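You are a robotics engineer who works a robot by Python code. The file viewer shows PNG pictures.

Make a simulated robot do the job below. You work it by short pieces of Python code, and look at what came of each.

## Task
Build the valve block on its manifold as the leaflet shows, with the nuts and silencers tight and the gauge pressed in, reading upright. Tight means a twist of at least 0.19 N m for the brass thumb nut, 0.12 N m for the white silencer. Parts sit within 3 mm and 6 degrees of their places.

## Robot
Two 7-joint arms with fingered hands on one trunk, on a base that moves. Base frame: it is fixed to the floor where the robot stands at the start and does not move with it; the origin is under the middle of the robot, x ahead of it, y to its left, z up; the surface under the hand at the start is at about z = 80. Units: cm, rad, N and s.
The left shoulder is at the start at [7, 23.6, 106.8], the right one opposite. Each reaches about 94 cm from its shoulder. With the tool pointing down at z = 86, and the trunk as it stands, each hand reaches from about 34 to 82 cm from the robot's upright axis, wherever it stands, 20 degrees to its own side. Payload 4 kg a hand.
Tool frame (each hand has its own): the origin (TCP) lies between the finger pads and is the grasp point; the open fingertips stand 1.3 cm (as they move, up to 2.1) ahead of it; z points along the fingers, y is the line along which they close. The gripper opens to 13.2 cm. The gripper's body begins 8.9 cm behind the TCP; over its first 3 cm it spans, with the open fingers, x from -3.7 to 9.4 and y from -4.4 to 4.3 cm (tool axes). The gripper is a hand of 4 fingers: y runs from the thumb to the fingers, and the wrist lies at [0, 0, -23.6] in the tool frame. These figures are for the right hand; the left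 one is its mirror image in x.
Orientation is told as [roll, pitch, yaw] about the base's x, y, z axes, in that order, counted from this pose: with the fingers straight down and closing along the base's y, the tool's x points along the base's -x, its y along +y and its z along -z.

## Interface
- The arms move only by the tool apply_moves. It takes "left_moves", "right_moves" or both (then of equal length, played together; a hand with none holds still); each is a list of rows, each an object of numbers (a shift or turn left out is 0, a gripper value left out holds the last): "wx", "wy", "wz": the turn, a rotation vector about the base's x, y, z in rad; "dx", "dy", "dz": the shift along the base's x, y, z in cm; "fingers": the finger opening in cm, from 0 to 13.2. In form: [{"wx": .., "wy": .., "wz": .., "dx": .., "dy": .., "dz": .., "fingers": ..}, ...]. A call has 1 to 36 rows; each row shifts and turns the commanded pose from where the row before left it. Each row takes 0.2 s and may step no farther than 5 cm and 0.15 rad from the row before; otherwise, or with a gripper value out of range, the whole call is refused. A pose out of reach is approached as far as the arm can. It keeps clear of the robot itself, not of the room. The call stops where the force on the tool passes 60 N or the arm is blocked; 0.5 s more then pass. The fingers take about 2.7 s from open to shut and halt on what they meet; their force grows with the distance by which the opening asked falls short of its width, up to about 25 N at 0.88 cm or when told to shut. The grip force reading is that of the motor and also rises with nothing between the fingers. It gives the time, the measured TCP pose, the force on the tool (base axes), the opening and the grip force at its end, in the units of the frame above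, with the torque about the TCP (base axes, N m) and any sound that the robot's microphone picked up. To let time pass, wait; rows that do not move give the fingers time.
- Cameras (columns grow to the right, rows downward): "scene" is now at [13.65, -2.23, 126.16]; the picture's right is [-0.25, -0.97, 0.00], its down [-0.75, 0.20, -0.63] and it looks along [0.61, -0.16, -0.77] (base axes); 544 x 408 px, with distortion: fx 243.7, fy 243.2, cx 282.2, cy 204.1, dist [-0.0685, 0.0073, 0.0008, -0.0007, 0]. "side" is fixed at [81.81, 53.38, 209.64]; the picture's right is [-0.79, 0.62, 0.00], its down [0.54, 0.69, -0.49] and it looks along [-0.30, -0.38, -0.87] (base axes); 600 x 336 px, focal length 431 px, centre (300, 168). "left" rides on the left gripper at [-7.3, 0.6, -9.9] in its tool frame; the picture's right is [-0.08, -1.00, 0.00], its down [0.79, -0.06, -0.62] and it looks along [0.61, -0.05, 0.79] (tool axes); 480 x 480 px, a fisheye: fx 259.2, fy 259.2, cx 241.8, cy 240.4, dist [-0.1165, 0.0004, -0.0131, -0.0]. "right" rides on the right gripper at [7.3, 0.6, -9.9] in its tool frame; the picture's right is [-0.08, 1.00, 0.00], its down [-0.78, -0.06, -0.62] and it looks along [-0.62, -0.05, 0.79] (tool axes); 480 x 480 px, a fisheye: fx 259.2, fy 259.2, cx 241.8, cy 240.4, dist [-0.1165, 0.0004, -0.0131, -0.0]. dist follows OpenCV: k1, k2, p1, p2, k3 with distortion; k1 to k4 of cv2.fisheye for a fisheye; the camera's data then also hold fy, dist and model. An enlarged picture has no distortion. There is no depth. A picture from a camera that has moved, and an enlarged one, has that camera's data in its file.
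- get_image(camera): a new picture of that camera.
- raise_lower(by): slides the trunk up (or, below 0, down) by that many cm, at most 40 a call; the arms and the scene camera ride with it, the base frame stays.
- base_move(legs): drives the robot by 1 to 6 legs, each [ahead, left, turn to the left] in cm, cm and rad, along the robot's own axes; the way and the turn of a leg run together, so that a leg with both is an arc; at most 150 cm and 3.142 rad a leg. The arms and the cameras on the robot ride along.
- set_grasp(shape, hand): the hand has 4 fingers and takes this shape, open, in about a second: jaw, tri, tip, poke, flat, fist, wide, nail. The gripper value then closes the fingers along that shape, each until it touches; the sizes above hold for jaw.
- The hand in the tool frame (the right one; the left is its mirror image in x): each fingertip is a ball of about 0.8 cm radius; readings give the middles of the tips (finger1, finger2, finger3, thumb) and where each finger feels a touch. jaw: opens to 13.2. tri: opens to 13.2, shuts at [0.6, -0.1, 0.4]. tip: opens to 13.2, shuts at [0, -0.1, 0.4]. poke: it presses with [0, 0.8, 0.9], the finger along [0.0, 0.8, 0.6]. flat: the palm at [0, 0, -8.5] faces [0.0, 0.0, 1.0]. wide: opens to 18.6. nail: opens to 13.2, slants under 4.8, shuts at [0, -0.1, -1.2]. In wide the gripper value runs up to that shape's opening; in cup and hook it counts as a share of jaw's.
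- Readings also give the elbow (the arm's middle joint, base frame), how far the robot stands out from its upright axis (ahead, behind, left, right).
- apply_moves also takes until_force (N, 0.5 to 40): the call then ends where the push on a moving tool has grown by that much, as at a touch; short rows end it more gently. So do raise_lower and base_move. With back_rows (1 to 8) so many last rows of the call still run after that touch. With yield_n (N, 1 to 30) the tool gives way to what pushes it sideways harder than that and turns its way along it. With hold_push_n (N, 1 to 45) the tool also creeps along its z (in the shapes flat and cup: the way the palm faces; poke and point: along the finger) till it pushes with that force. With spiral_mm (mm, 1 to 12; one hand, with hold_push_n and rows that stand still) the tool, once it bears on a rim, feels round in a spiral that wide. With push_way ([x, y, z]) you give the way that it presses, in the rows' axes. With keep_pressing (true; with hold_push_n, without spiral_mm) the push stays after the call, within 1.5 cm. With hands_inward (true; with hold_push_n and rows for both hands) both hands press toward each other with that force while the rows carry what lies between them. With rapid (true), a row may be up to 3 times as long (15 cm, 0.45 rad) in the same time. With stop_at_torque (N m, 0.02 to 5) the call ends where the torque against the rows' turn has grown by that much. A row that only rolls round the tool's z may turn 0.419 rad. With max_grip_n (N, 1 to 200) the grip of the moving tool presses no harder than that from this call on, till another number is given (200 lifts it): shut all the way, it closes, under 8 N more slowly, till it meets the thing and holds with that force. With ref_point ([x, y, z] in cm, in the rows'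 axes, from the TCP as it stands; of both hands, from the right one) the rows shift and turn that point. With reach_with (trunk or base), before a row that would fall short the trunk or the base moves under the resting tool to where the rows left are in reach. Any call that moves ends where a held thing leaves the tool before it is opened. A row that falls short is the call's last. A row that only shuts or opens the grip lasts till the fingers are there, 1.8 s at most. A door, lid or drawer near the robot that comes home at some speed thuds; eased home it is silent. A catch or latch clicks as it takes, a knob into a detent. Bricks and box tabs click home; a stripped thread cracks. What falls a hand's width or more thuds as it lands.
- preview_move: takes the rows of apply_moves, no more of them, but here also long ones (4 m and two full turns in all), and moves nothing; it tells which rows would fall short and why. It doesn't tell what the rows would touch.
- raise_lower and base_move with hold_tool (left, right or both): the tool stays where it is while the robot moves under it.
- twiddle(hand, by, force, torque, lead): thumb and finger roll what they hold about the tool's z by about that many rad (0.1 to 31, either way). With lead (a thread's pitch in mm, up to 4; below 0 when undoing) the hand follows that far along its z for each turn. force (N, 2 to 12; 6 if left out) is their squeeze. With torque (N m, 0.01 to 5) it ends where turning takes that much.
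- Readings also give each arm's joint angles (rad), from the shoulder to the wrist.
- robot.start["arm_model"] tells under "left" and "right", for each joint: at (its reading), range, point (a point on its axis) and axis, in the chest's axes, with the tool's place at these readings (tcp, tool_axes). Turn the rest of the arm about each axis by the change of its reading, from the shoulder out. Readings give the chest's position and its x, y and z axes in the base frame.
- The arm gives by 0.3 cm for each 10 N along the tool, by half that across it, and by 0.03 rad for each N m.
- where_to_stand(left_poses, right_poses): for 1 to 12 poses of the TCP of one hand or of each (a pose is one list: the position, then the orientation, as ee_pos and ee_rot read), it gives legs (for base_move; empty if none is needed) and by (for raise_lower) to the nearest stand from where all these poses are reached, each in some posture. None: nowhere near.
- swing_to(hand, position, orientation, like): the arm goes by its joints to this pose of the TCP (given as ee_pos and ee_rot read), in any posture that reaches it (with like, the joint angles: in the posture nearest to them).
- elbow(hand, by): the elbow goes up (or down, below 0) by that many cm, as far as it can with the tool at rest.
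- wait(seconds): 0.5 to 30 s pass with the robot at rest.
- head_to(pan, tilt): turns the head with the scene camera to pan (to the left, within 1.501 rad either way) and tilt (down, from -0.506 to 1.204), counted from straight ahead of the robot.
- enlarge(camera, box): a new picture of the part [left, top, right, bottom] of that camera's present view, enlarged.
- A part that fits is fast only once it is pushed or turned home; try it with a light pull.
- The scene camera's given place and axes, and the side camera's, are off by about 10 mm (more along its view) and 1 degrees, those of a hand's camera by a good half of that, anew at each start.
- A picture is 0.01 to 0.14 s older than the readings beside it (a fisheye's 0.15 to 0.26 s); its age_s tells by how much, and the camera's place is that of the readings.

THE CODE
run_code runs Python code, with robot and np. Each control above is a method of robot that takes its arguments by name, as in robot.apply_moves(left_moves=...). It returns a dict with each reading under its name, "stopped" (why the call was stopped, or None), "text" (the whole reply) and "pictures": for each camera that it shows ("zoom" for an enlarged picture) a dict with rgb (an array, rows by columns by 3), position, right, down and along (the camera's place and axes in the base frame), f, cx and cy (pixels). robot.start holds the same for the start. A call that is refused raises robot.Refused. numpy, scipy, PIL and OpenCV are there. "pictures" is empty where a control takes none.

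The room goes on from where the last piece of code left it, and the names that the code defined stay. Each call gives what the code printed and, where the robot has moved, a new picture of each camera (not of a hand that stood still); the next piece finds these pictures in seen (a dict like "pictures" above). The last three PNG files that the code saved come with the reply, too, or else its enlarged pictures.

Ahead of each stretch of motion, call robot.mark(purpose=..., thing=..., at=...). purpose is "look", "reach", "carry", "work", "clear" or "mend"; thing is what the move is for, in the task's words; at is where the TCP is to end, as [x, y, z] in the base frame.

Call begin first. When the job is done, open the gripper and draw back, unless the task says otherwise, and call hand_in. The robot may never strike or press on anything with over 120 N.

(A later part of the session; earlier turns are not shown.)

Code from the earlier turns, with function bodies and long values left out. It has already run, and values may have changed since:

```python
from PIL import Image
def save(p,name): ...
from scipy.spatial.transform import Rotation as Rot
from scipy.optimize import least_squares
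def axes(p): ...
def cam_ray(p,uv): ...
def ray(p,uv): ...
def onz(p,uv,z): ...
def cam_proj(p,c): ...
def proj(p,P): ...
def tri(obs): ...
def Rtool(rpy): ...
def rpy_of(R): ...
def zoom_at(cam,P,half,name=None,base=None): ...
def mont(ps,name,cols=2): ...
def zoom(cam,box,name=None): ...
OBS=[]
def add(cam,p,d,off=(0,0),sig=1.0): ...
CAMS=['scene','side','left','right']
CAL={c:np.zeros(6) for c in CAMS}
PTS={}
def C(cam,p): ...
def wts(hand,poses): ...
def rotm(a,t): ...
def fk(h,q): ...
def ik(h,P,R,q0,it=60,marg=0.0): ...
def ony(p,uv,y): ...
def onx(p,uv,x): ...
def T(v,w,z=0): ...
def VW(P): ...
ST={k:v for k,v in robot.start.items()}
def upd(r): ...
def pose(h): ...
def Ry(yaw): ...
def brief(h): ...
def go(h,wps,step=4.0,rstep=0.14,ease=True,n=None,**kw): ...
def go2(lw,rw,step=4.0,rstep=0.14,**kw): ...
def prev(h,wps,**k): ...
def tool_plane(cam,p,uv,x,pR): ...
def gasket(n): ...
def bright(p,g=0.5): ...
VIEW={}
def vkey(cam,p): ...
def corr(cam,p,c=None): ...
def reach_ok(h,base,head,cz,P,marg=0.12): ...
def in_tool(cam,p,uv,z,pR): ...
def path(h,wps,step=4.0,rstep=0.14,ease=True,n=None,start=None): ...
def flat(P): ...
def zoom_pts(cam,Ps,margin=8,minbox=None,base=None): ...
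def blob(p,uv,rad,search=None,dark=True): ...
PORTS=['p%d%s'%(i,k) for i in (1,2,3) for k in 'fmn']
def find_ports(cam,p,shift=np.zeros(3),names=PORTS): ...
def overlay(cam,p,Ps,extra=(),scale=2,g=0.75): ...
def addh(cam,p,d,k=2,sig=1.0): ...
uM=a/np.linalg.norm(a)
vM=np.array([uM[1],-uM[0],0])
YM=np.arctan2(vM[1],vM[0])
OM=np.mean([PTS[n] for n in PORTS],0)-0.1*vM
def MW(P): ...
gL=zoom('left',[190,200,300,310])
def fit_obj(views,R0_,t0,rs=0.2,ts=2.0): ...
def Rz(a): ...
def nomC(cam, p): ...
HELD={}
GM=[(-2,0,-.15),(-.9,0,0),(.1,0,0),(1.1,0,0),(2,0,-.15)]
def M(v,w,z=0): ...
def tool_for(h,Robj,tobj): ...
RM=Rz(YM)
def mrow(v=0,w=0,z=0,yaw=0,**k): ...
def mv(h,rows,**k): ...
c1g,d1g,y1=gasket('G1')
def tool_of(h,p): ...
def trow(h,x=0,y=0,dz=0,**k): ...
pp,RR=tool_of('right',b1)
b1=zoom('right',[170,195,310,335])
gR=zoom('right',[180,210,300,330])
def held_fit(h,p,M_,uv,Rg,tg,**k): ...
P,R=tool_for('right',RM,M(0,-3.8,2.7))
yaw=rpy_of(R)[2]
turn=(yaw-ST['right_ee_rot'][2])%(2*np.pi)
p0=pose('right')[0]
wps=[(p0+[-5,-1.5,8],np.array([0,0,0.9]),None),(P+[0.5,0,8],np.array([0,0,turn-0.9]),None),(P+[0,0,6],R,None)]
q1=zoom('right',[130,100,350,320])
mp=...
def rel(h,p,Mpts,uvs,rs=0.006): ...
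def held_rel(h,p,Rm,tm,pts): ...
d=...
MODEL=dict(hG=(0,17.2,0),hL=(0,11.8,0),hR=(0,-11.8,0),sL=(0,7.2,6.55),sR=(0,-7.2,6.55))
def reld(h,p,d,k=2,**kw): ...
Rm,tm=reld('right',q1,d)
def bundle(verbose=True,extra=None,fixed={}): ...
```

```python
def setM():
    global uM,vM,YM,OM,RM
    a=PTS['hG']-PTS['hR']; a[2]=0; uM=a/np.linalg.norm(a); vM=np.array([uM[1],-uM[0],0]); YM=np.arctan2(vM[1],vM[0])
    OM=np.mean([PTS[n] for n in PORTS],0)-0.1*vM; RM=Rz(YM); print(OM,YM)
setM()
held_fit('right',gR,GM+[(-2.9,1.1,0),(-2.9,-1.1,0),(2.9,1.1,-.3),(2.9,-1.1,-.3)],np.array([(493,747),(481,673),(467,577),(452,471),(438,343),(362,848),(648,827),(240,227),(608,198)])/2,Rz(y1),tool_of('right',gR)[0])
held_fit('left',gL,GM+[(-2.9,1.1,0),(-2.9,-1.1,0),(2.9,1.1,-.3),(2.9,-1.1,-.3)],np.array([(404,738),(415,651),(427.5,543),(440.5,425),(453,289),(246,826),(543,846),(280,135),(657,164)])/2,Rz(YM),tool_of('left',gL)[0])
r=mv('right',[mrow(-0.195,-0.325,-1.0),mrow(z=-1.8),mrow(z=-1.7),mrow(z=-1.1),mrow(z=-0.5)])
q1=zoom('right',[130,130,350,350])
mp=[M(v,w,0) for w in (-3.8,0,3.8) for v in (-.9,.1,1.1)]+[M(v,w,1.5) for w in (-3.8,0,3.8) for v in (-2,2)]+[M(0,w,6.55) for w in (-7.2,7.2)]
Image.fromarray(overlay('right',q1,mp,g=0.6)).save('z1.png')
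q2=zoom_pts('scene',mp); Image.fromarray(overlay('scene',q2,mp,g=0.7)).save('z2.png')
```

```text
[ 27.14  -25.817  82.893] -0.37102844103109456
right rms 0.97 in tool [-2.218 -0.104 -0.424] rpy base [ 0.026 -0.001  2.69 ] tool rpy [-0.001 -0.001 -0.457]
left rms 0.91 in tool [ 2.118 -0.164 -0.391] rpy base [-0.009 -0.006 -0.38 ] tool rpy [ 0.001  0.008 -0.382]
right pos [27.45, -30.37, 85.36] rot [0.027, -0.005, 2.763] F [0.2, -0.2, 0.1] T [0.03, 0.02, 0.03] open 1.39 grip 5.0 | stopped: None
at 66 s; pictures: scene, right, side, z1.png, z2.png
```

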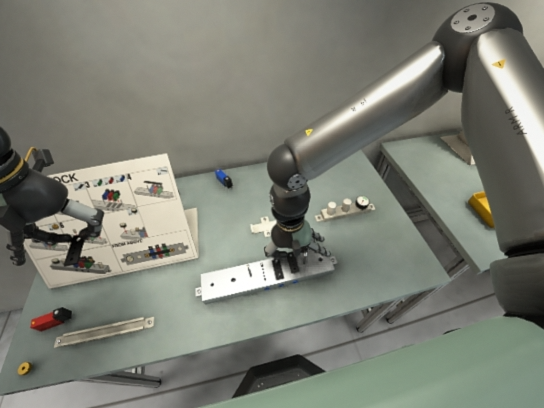

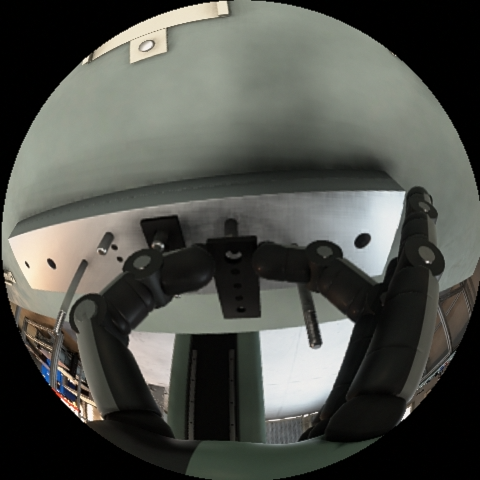

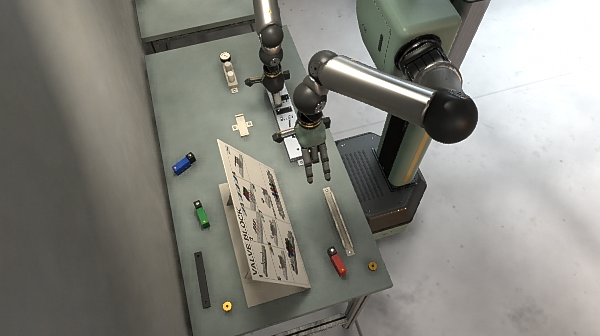

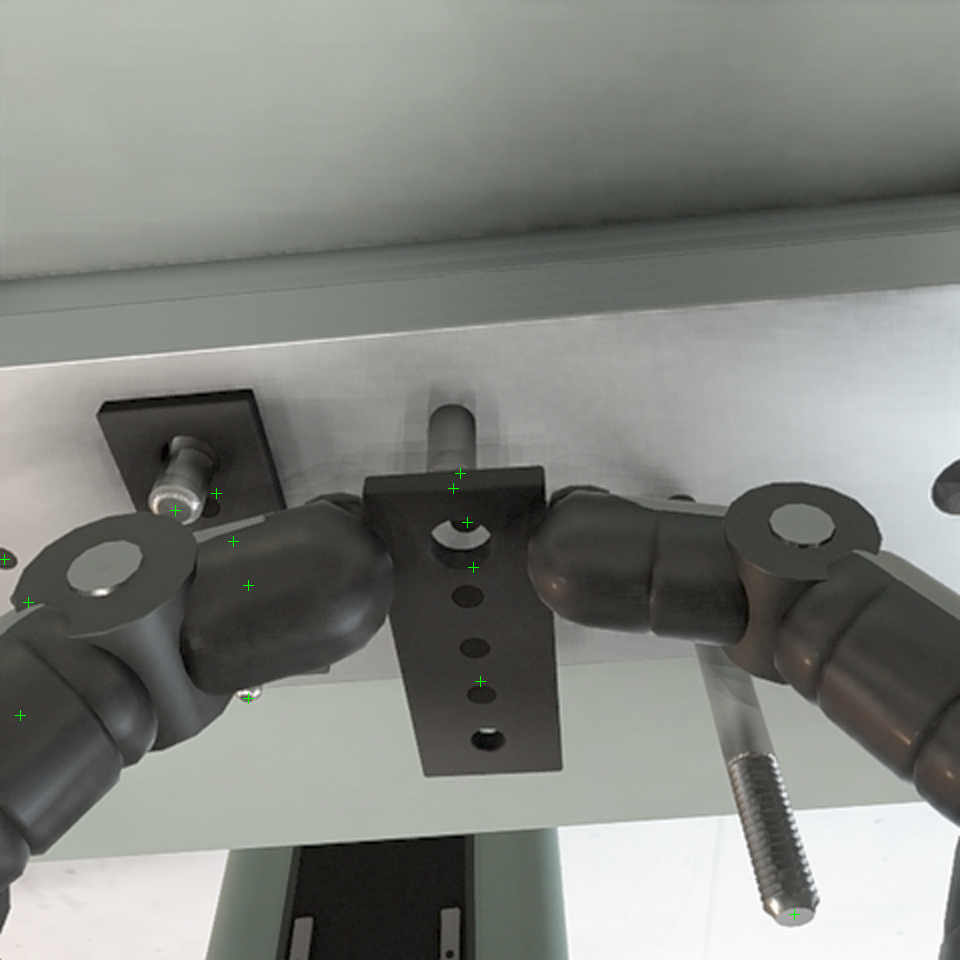

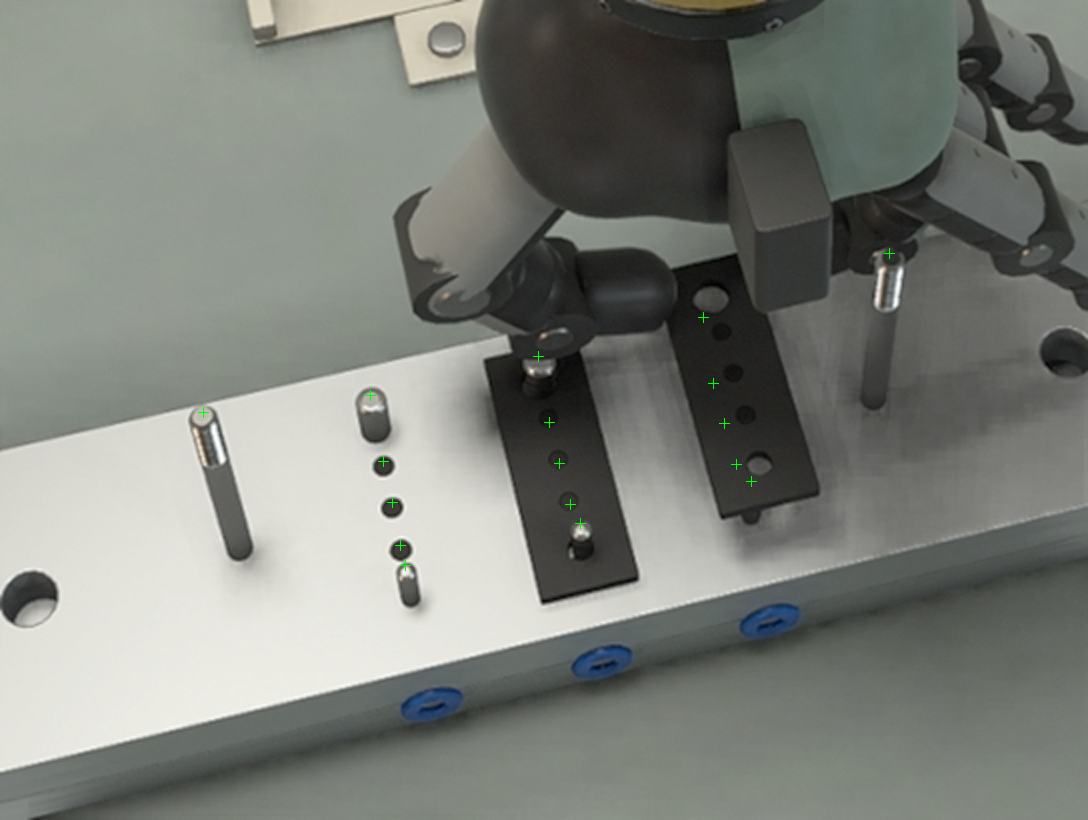

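```python
def lock(cam,p,d,k=2,rs=0.003,ts=0.3):
    """camera posed in the manifold's frame from features d (name or model point -> pixel)"""
    Cc=nomC(cam,p); A=RM.T@axes(Cc); o=RM.T@(Cc['position']-OM)
    P=np.array([MODEL[n] if isinstance(n,str) else n for n in d],float); uv=np.array(list(d.values()),float)/k
    def mk(x):
        q={a:b for a,b in Cc.items()}; B=Rot.from_rotvec(x[:3]).as_matrix()@A
        q['right'],q['down'],q['along']=B.T; q['position']=o+x[3:]; return q
    s=least_squares(lambda x:np.concatenate([(proj(mk(x),P)-uv).ravel()/0.7,x[:3]/rs,x[3:]/ts]),np.zeros(6),loss='soft_l1',f_scale=2)
    q=mk(s.x); print(cam,'lock rms %.2f'%np.sqrt(((proj(q,P)-uv)**2).mean()),s.x); return q
Ks=lock('scene',q2,dict(p1f=(384,466),p1m=(392,507.5),p1n=(401,549.5),hL=(30,599),sL=(204,414),sR=(889,256),B1=(371,397),S1=(407,570),S2=(581,529)))
Kr=lock('right',q1,{'B2':(172,507),'sR':(796,916),'S2':(248,694),(2,-3.8,0):(452,428)})
print([tri([(Ks,np.array(a)/2),(Kr,np.array(b)/2)]) for a,b in [((711,298),(460,535)),((759.5,463),(487.5,730.5)),((733,373),(474,648))]])
R,t,e=fit_obj([(Ks,[(2,0,-.15),(-2,0,-.15),(.1,0,0),(-2.9,1.1,-.3),(-2.9,-1.1,-.3)],np.array([(711,298),(759.5,463),(733,373),(723,518),(819,493)])/2),(Kr,[(2,0,-.15),(-2,0,-.15),(1.1,0,0),(.1,0,0),(-.9,0,0),(-2.9,1.1,0),(-2.9,-1.1,0),(2.9,1.1,-.3),(2.9,-1.1,-.3)],np.array([(460,535),(487.5,730.5),(467,596),(474,648),(481.5,694),(424,777),(563,770),(364,477),(544,465)])/2)],np.eye(3),np.array([0,-3.8,2.7]))
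print(e,t,Rot.from_matrix(R).as_euler('xyz'),t+R@[2,0,-.3],t+R@[-2,0,-.3])
```

```text
scene lock rms 0.49 [-0.    -0.002 -0.001 -0.036  0.03  -0.072]
right lock rms 1.22 [ 0.002  0.001  0.    -0.063 -0.019 -0.05 ]
[(array([ 2.014, -3.932,  2.525]), [np.float64(0.01417451051850468), np.float64(0.014174510518506208)]), (array([-1.971, -3.924,  2.506]), [np.float64(0.013850576770919928), np.float64(0.013850576770919533)]), (array([ 0.088, -3.911,  2.678]), [np.float64(0.006348592583960679), np.float64(0.006348592583962706)])]
0.4875582717421403 [ 0.013 -3.919  2.669] [-0.024 -0.008 -0.001] [ 2.015 -3.928  2.384] [-1.984 -3.925  2.354]
at 66 s; pictures: none, as the robot has not moved
```

```python
r=mv('right',[mrow(-0.015,0.115,-0.3),mrow(z=-0.3),mrow(z=-0.2),mrow(z=-0.2),mrow(z=-0.2),mrow(z=-0.2),mrow(z=-0.2)],until_force=3.5)
q1=zoom('right',[130,130,350,350]); q2=zoom_pts('scene',mp)
mont([bright(q1,.6),bright(q2,.7)],'z1.png')
```

```text
right pos [27.51, -30.27, 84.21] rot [0.026, -0.004, 2.764] F [-0.1, -1.3, 0.2] T [0.01, -0.01, -0.01] open 1.45 grip 4.5 | stopped: stopped in row 6 (right hand): the force on the tool changed by as much as was asked; the commanded pose now lies on the row's line, as far along as the tool got
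at 68 s; pictures: scene, right, side, z1.png
```

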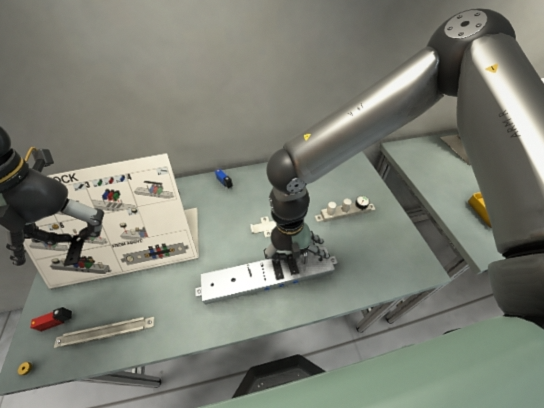

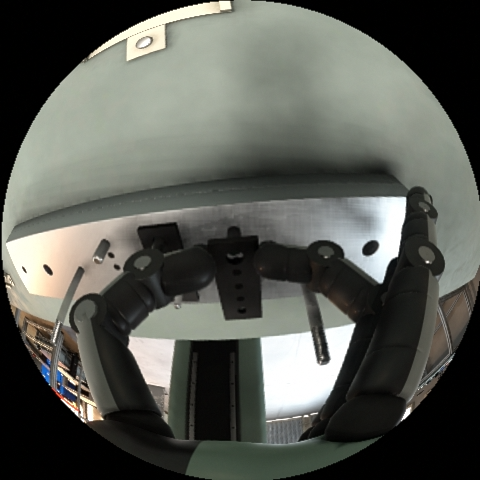

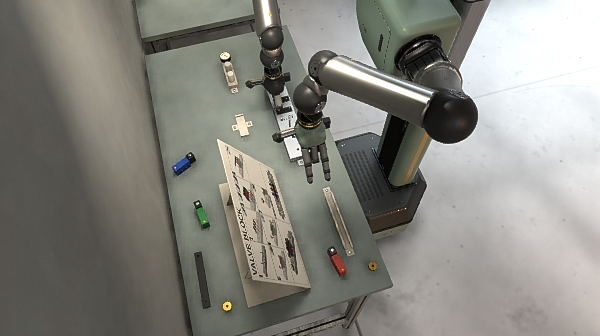

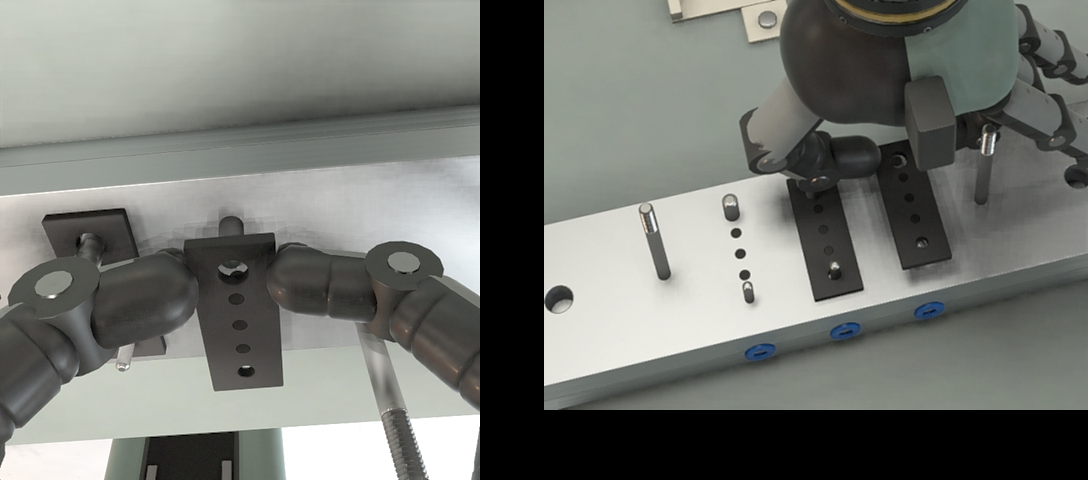

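```python
q1=zoom('right',[195,225,285,325]); Image.fromarray(bright(q1,0.5)).resize((960,960),Image.BICUBIC).save('z1.png')
q2=zoom_pts('scene',mp); Image.fromarray(overlay('scene',q2,[],g=0.6)).save('z2.png')
```

```text
at 68 s; pictures: z1.png, z2.png
```

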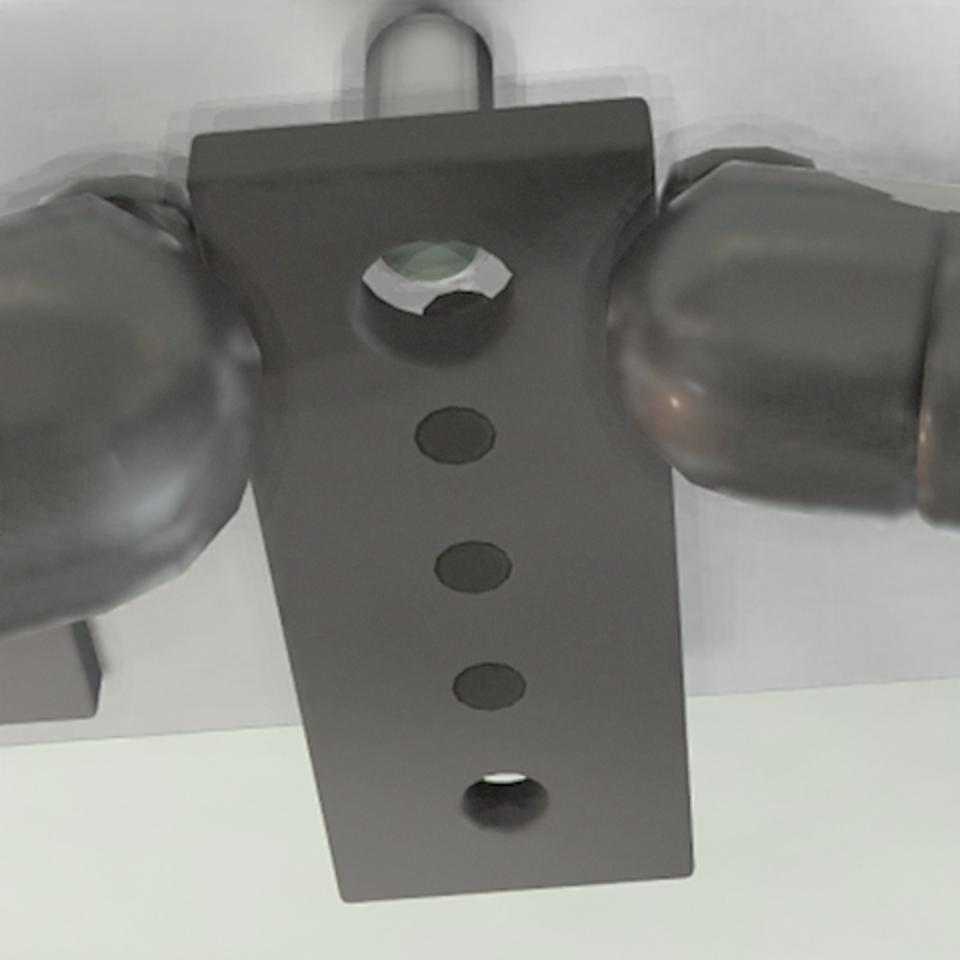

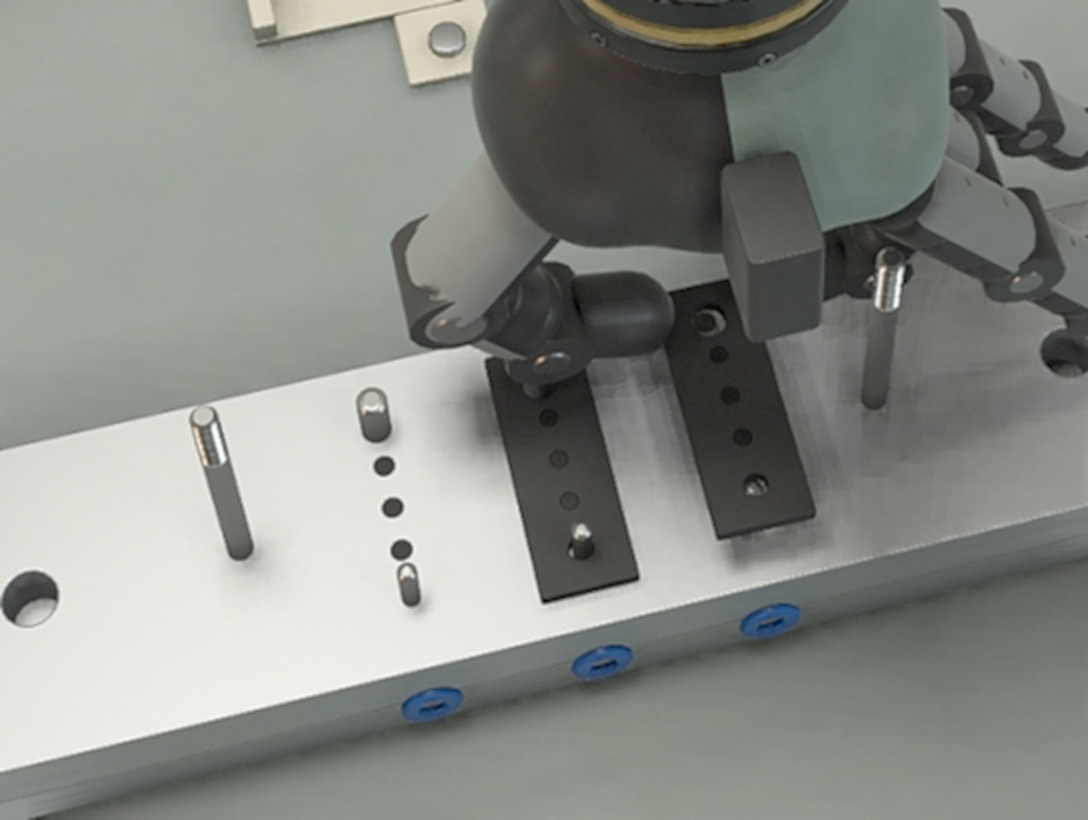

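```python
Ks=lock('scene',q2,dict(p1f=(384,466),p1m=(392.5,507.5),p1n=(401.5,549.5),hL=(30,599),sL=(204,414),sR=(889,256),B1=(371,397),S1=(407,570),S2=(581,529)))
q3=zoom('right',[130,130,350,350])
Image.fromarray(overlay('right',q3,[],g=0.6)).save('z1.png')
for z in (1.5,1.6,1.7,1.8): print(z,onz(Ks,np.array((710,321))/2,z),onz(Ks,np.array((756,486))/2,z),onz(Ks,np.array((730.5,395.5))/2,z+.15))
print(ST['right_touch'],ST['right_fingertips'])
```

```text
scene lock rms 0.48 [ 0.    -0.002 -0.001 -0.033  0.008 -0.082]
1.5 [ 1.98  -3.926  1.5  ] [-2.027 -3.869  1.5  ] [ 0.064 -3.872  1.65 ]
1.6 [ 1.931 -3.911  1.6  ] [-2.069 -3.855  1.6  ] [ 0.019 -3.858  1.75 ]
1.7 [ 1.882 -3.897  1.7  ] [-2.111 -3.84   1.7  ] [-0.027 -3.843  1.85 ]
1.8 [ 1.833 -3.882  1.8  ] [-2.153 -3.826  1.8  ] [-0.073 -3.829  1.95 ]
[None, [0.05, 0.95, -0.42], None, [-0.07, -1.39, -0.45]] [[2.3, 9.1, -0.34], [0.04, 1.46, -1.18], [-2.27, 9.25, -0.32], [-0.01, -1.92, -1.25]]
at 68 s; pictures: z1.png
```

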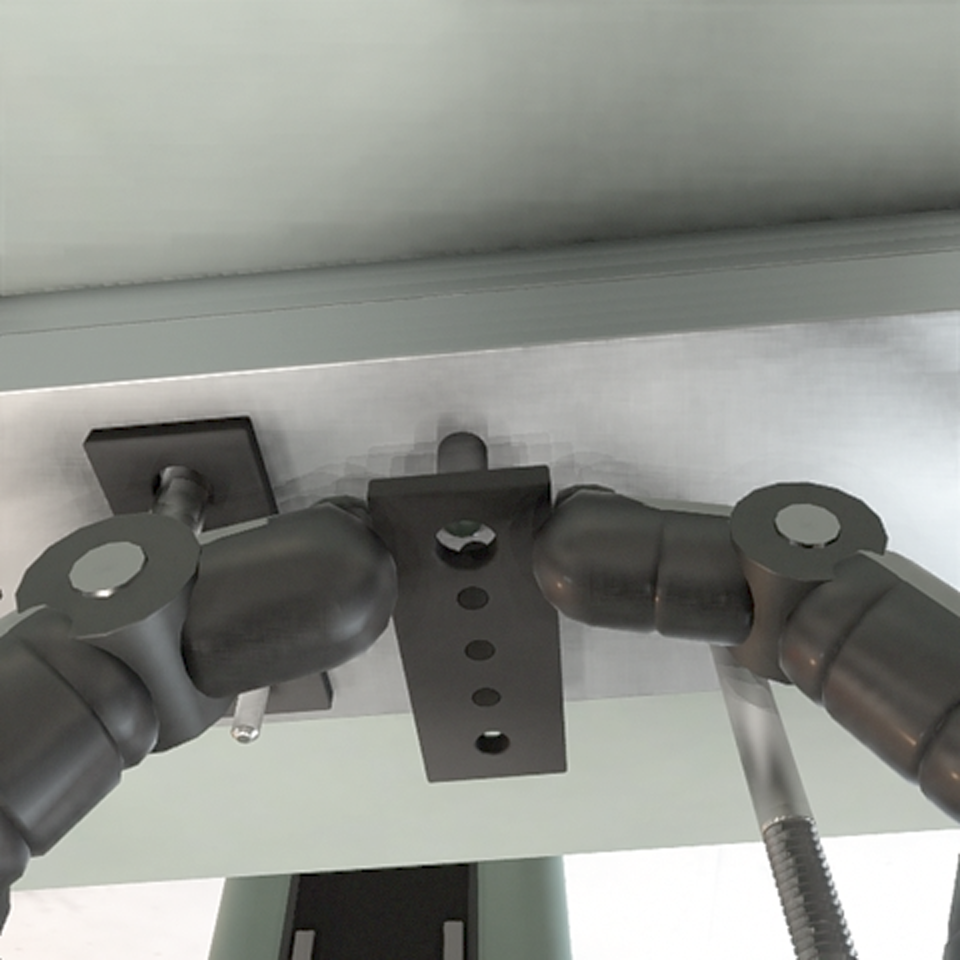

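```python
r=mv('right',[mrow(0.03,0.08,-0.05),mrow(z=-0.2),mrow(z=-0.2),mrow(z=-0.2)],until_force=5)
q3=zoom('right',[130,130,350,350]); q2=zoom_pts('scene',mp)
Image.fromarray(overlay('right',q3,[],g=0.6)).save('z1.png');Image.fromarray(overlay('scene',q2,[],g=0.6)).save('z2.png')
```

```text
right pos [27.49, -30.25, 84.28] rot [0.026, -0.003, 2.764] F [1.2, -1.0, -0.4] T [-0.01, 0.0, 0.01] open 1.46 grip 4.6 | stopped: stopped in row 3 (right hand): the force on the tool changed by as much as was asked; the commanded pose now lies on the row's line, as far along as the tool got
at 69 s; pictures: scene, side, z1.png, z2.png
```

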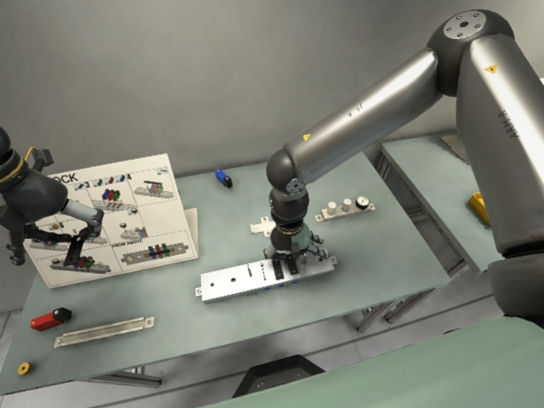

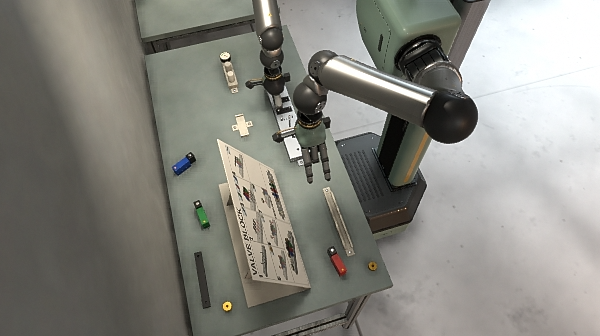

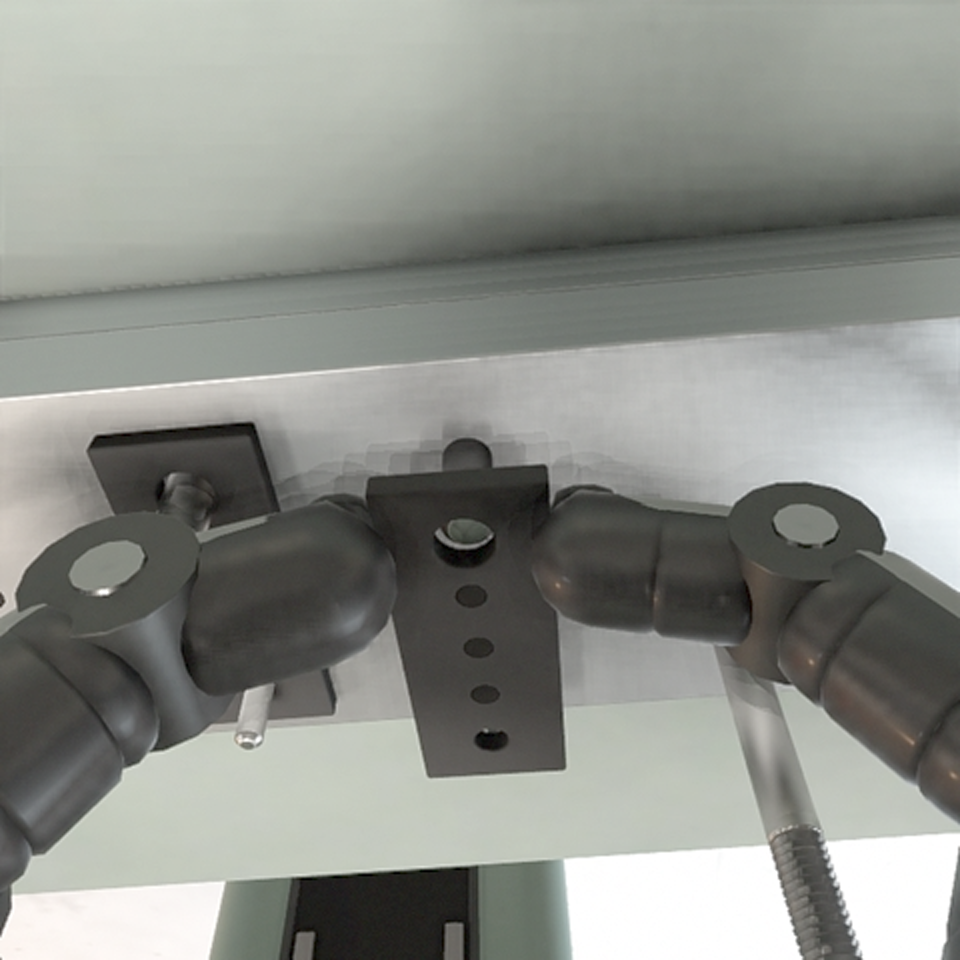

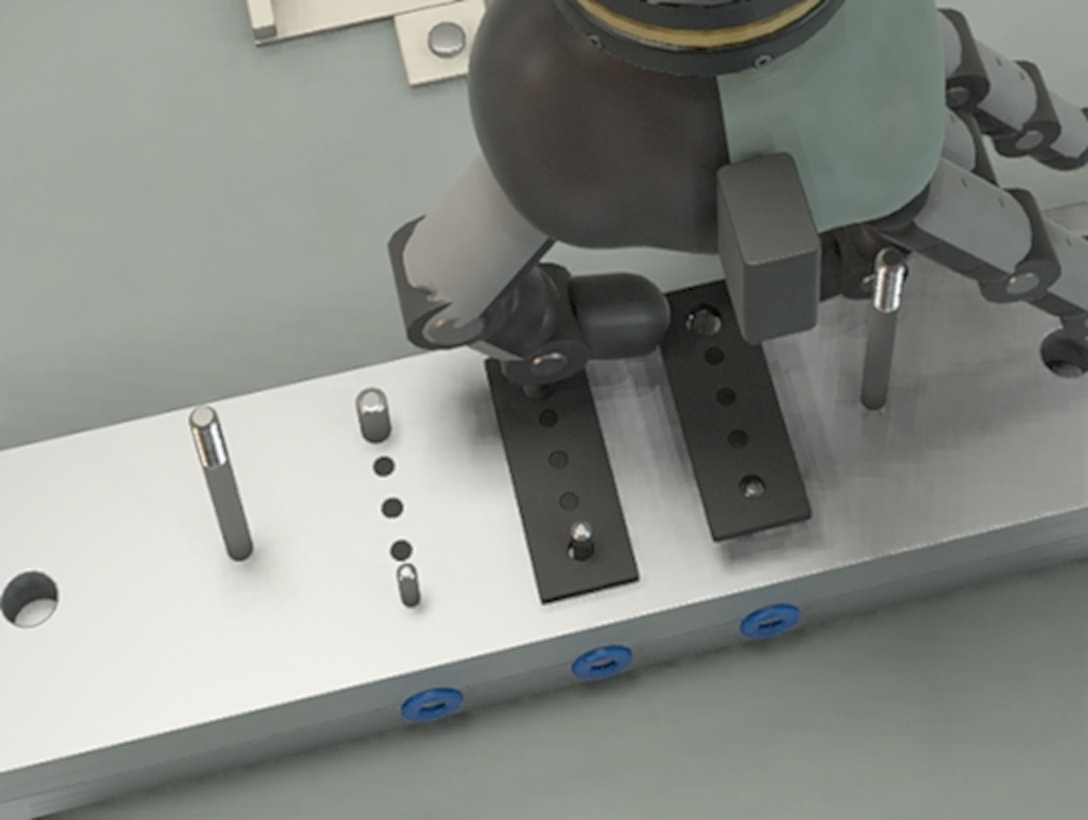

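```python
q1=zoom('right',[195,225,285,325]); Image.fromarray(bright(q1,0.45)).resize((960,960),Image.BICUBIC).save('z1.png')
im=bright(q2,0.45)[135:285,320:470]; Image.fromarray(im).resize((900,900),Image.BICUBIC).save('z2.png')
q4=zoom('side',[255,60,315,125],'z3.png')
print(ST['right_touch'],ST['right_fingertips'])
```

```text
[None, [-0.1, 0.88, -0.42], None, [0.04, -1.22, -0.37]] [[2.3, 9.1, -0.34], [0.04, 1.46, -1.18], [-2.27, 9.25, -0.32], [-0.02, -1.9, -1.16]]
at 69 s; pictures: z1.png, z2.png, z3.png
```

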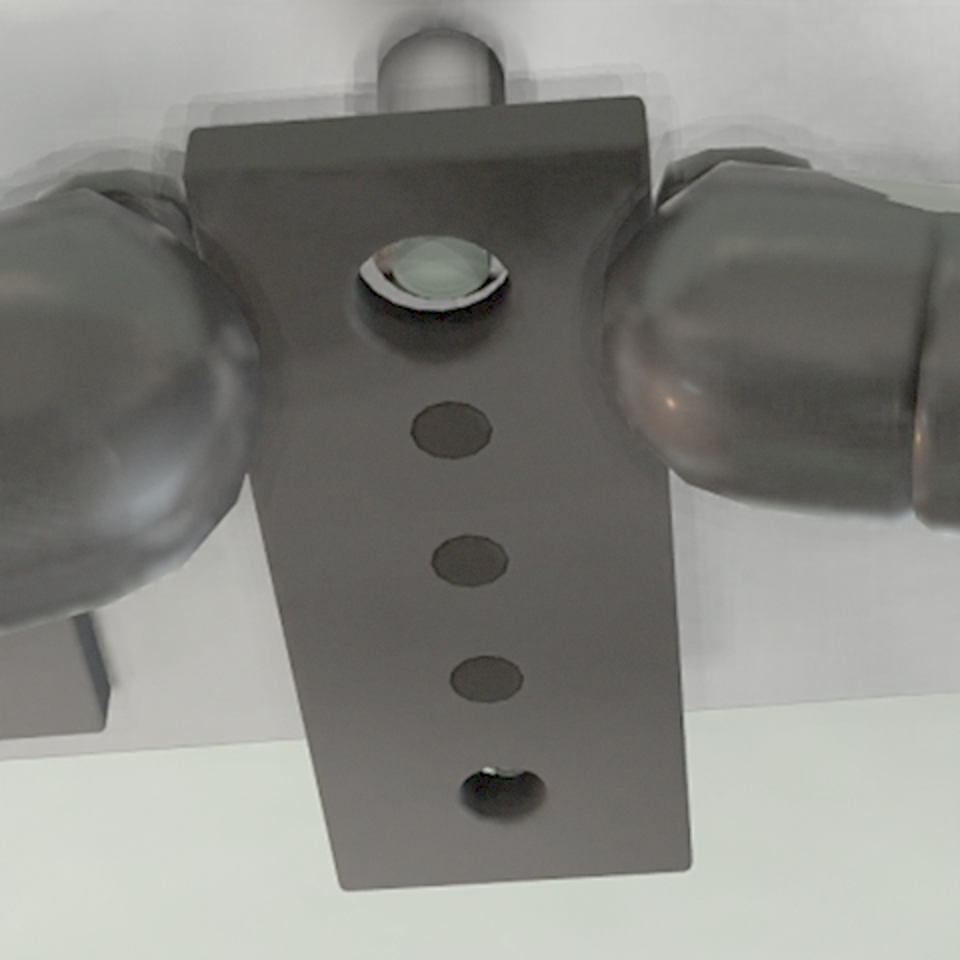

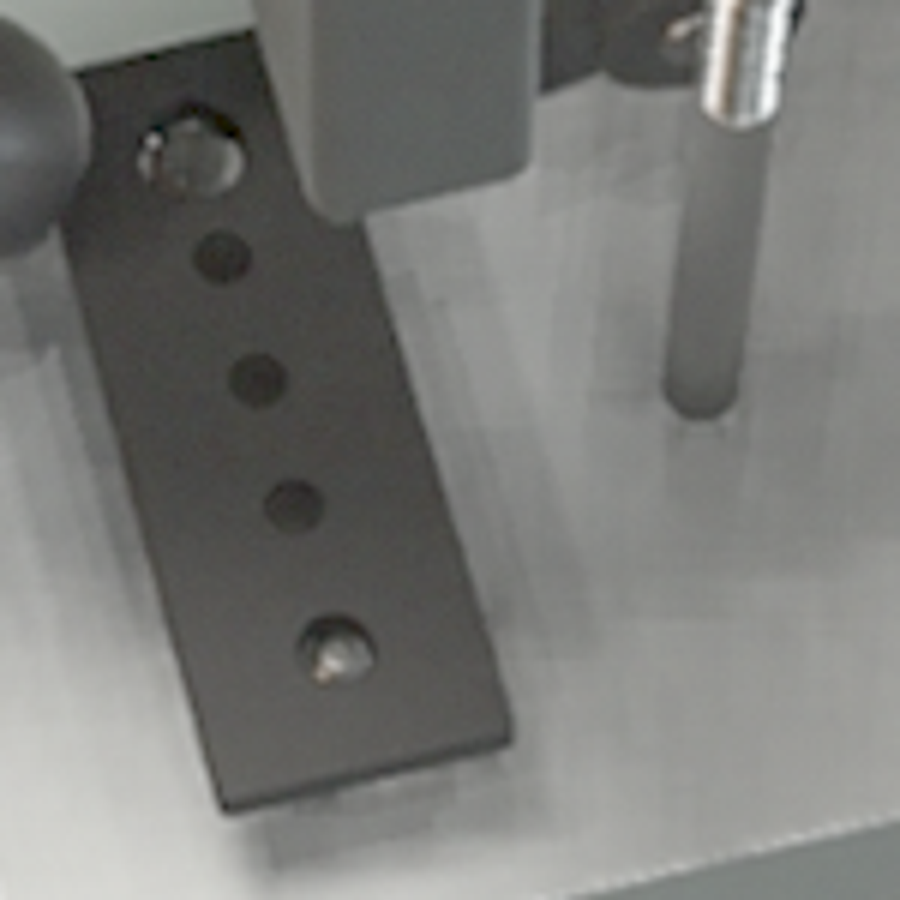

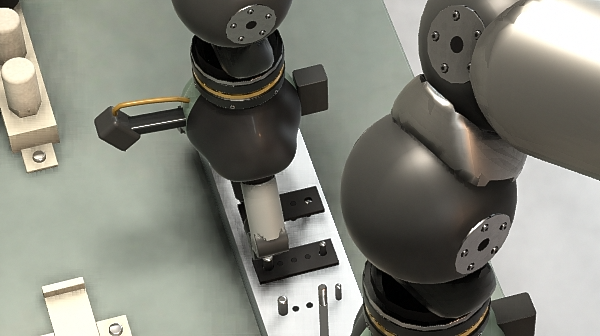

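```python
r=mv('right',[mrow(0.0,-0.025,0),mrow(z=-0.08),mrow(z=-0.09),mrow(z=-0.08),{},{},{}])
print(ST['right_mean force'],ST['right_touch'],ST['right_fingertips'])
q1=zoom('right',[195,225,285,325]); Image.fromarray(bright(q1,0.45)).resize((720,720),Image.BICUBIC).save('z1.png')
q2=zoom_pts('scene',mp); im=bright(q2,0.45)[135:285,320:470]; Image.fromarray(im).resize((750,750),Image.BICUBIC).save('z2.png')
```

```text
right pos [27.45, -30.14, 84.11] rot [0.026, -0.004, 2.764] F [-1.1, -2.7, 1.8] T [0.05, 0.02, 0.02] open 1.47 grip 5.0 | stopped: None
[-0.43, -2.42, 1.99] [None, [-0.05, 0.9, -0.45], None, [0.13, -1.27, -0.38]] [[2.3, 9.1, -0.34], [0.04, 1.42, -1.15], [-2.27, 9.25, -0.32], [-0.02, -1.9, -1.16]]
at 71 s; pictures: scene, side, z1.png, z2.png
```

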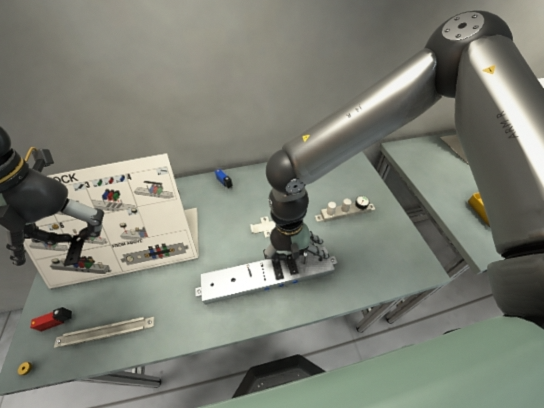

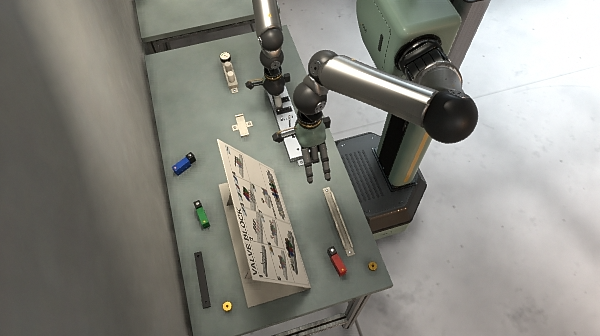

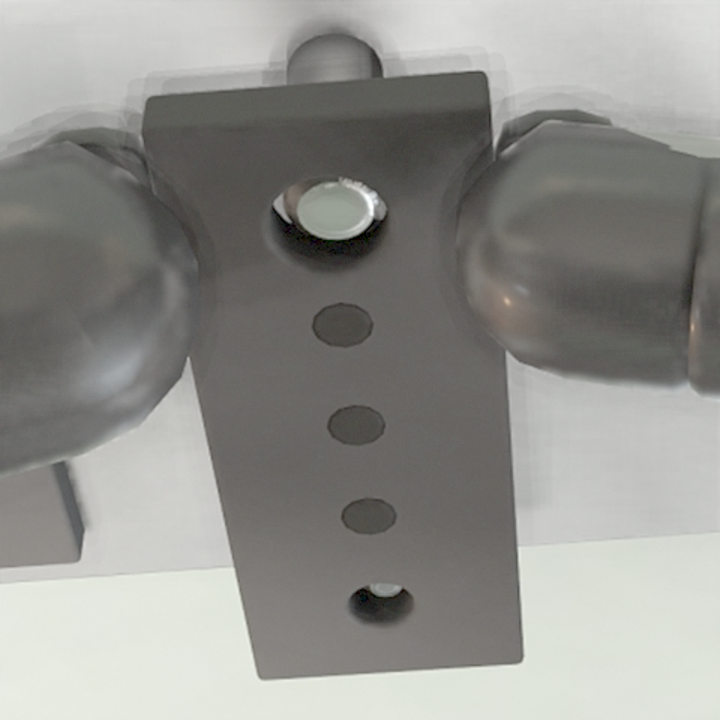

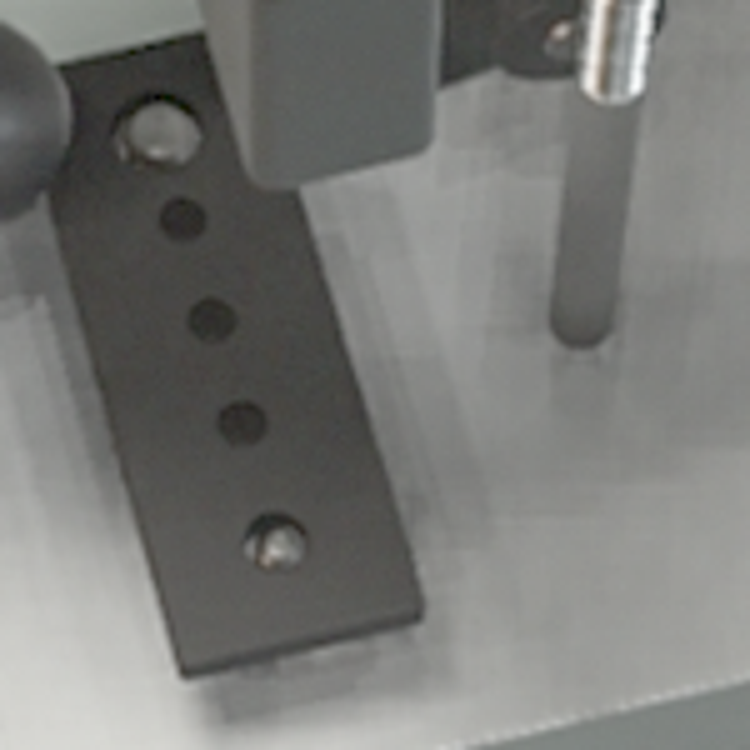

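```python
r=mv('right',[mrow(0.0,-0.06,0),mrow(0,-0.02,-0.12),mrow(z=-0.16),mrow(z=-0.16),mrow(z=-0.12),{},{}])
print(ST['right_mean force'],ST['right_touch'],ST['right_fingertips'])
q1=zoom('right',[195,225,285,325]); Image.fromarray(bright(q1,0.45)).resize((720,720),Image.BICUBIC).save('z1.png')
q2=zoom_pts('scene',mp); im=bright(q2,0.45)[135:285,320:470]; Image.fromarray(im).resize((750,750),Image.BICUBIC).save('z2.png')
```

```text
right pos [27.62, -30.19, 83.8] rot [0.019, -0.004, 2.767] F [-2.1, -1.2, 6.8] T [0.16, -0.07, 0.07] open 1.43 grip 4.4 | stopped: None
[-1.56, -0.69, 5.97] [None, [0.05, 0.92, -0.36], None, [0.06, -3.87, -0.77]] [[2.3, 9.1, -0.34], [0.02, 1.43, -1.09], [-2.27, 9.25, -0.32], [-0.02, -1.9, -1.16]]
at 72 s; pictures: scene, right, side, z1.png, z2.png
```

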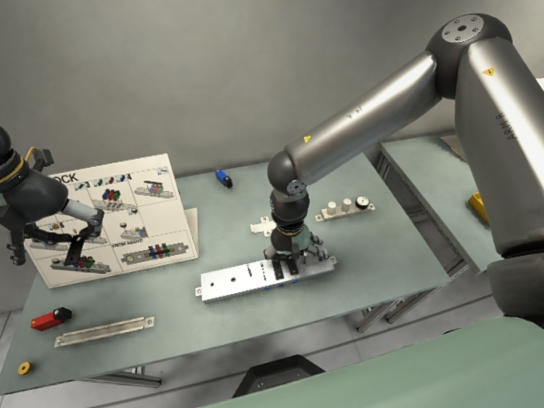

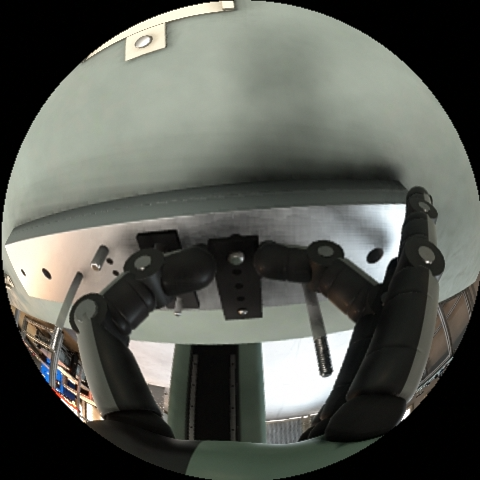

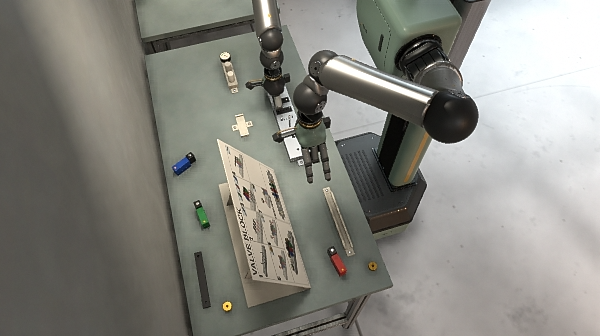

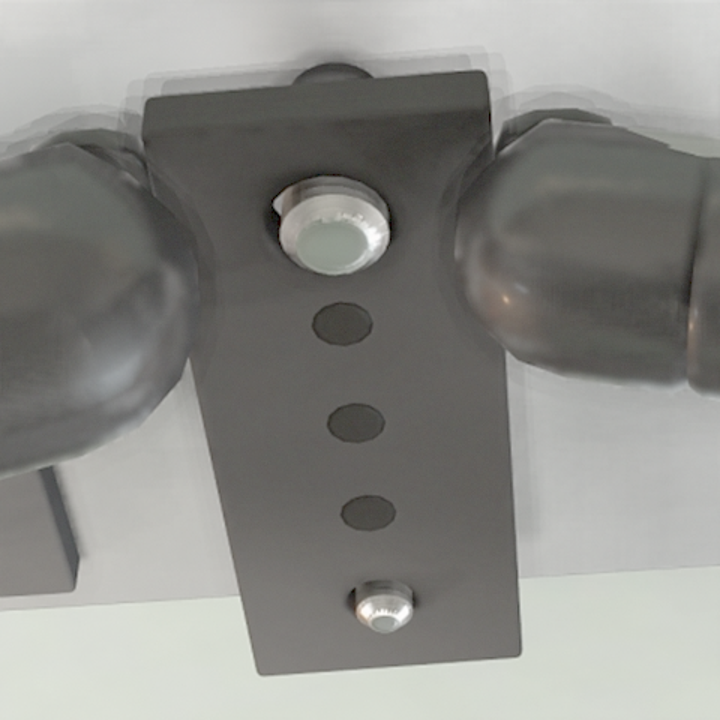

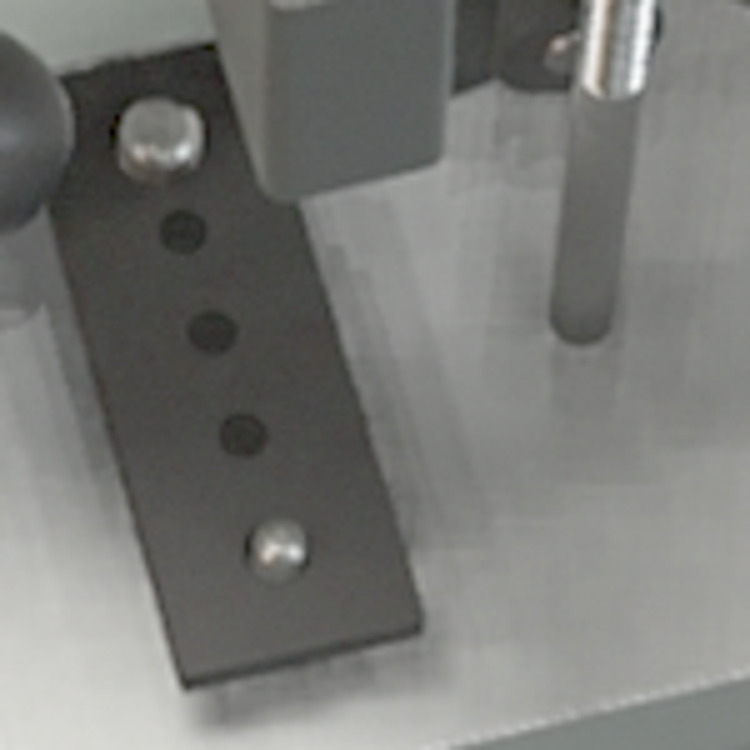

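```python
robot.mark(purpose='clear',thing='gasket',at=[27.6,-30.2,92])
r=mv('right',[mrow(0,-0.03,0.15),dict(fingers=2.5),dict(dz=0.15),{}])
print(ST['right_touch'] if 'right_touch' in r else None)
q1=zoom('right',[170,200,310,340]); Image.fromarray(bright(q1,0.5)).resize((720,720),Image.BICUBIC).save('z1.png')
q2=zoom_pts('scene',mp); Image.fromarray(overlay('scene',q2,[],g=0.6)).save('z2.png')
```

```text
right pos [27.61, -30.32, 83.88] rot [0.02, -0.003, 2.763] F [-0.4, -1.8, 3.6] T [0.14, -0.05, -0.01] open 2.62 grip 0.0 | stopped: None
[None, None, None, [0.01, -3.77, -0.71]]
at 74 s; pictures: scene, right, side, z1.png, z2.png
```

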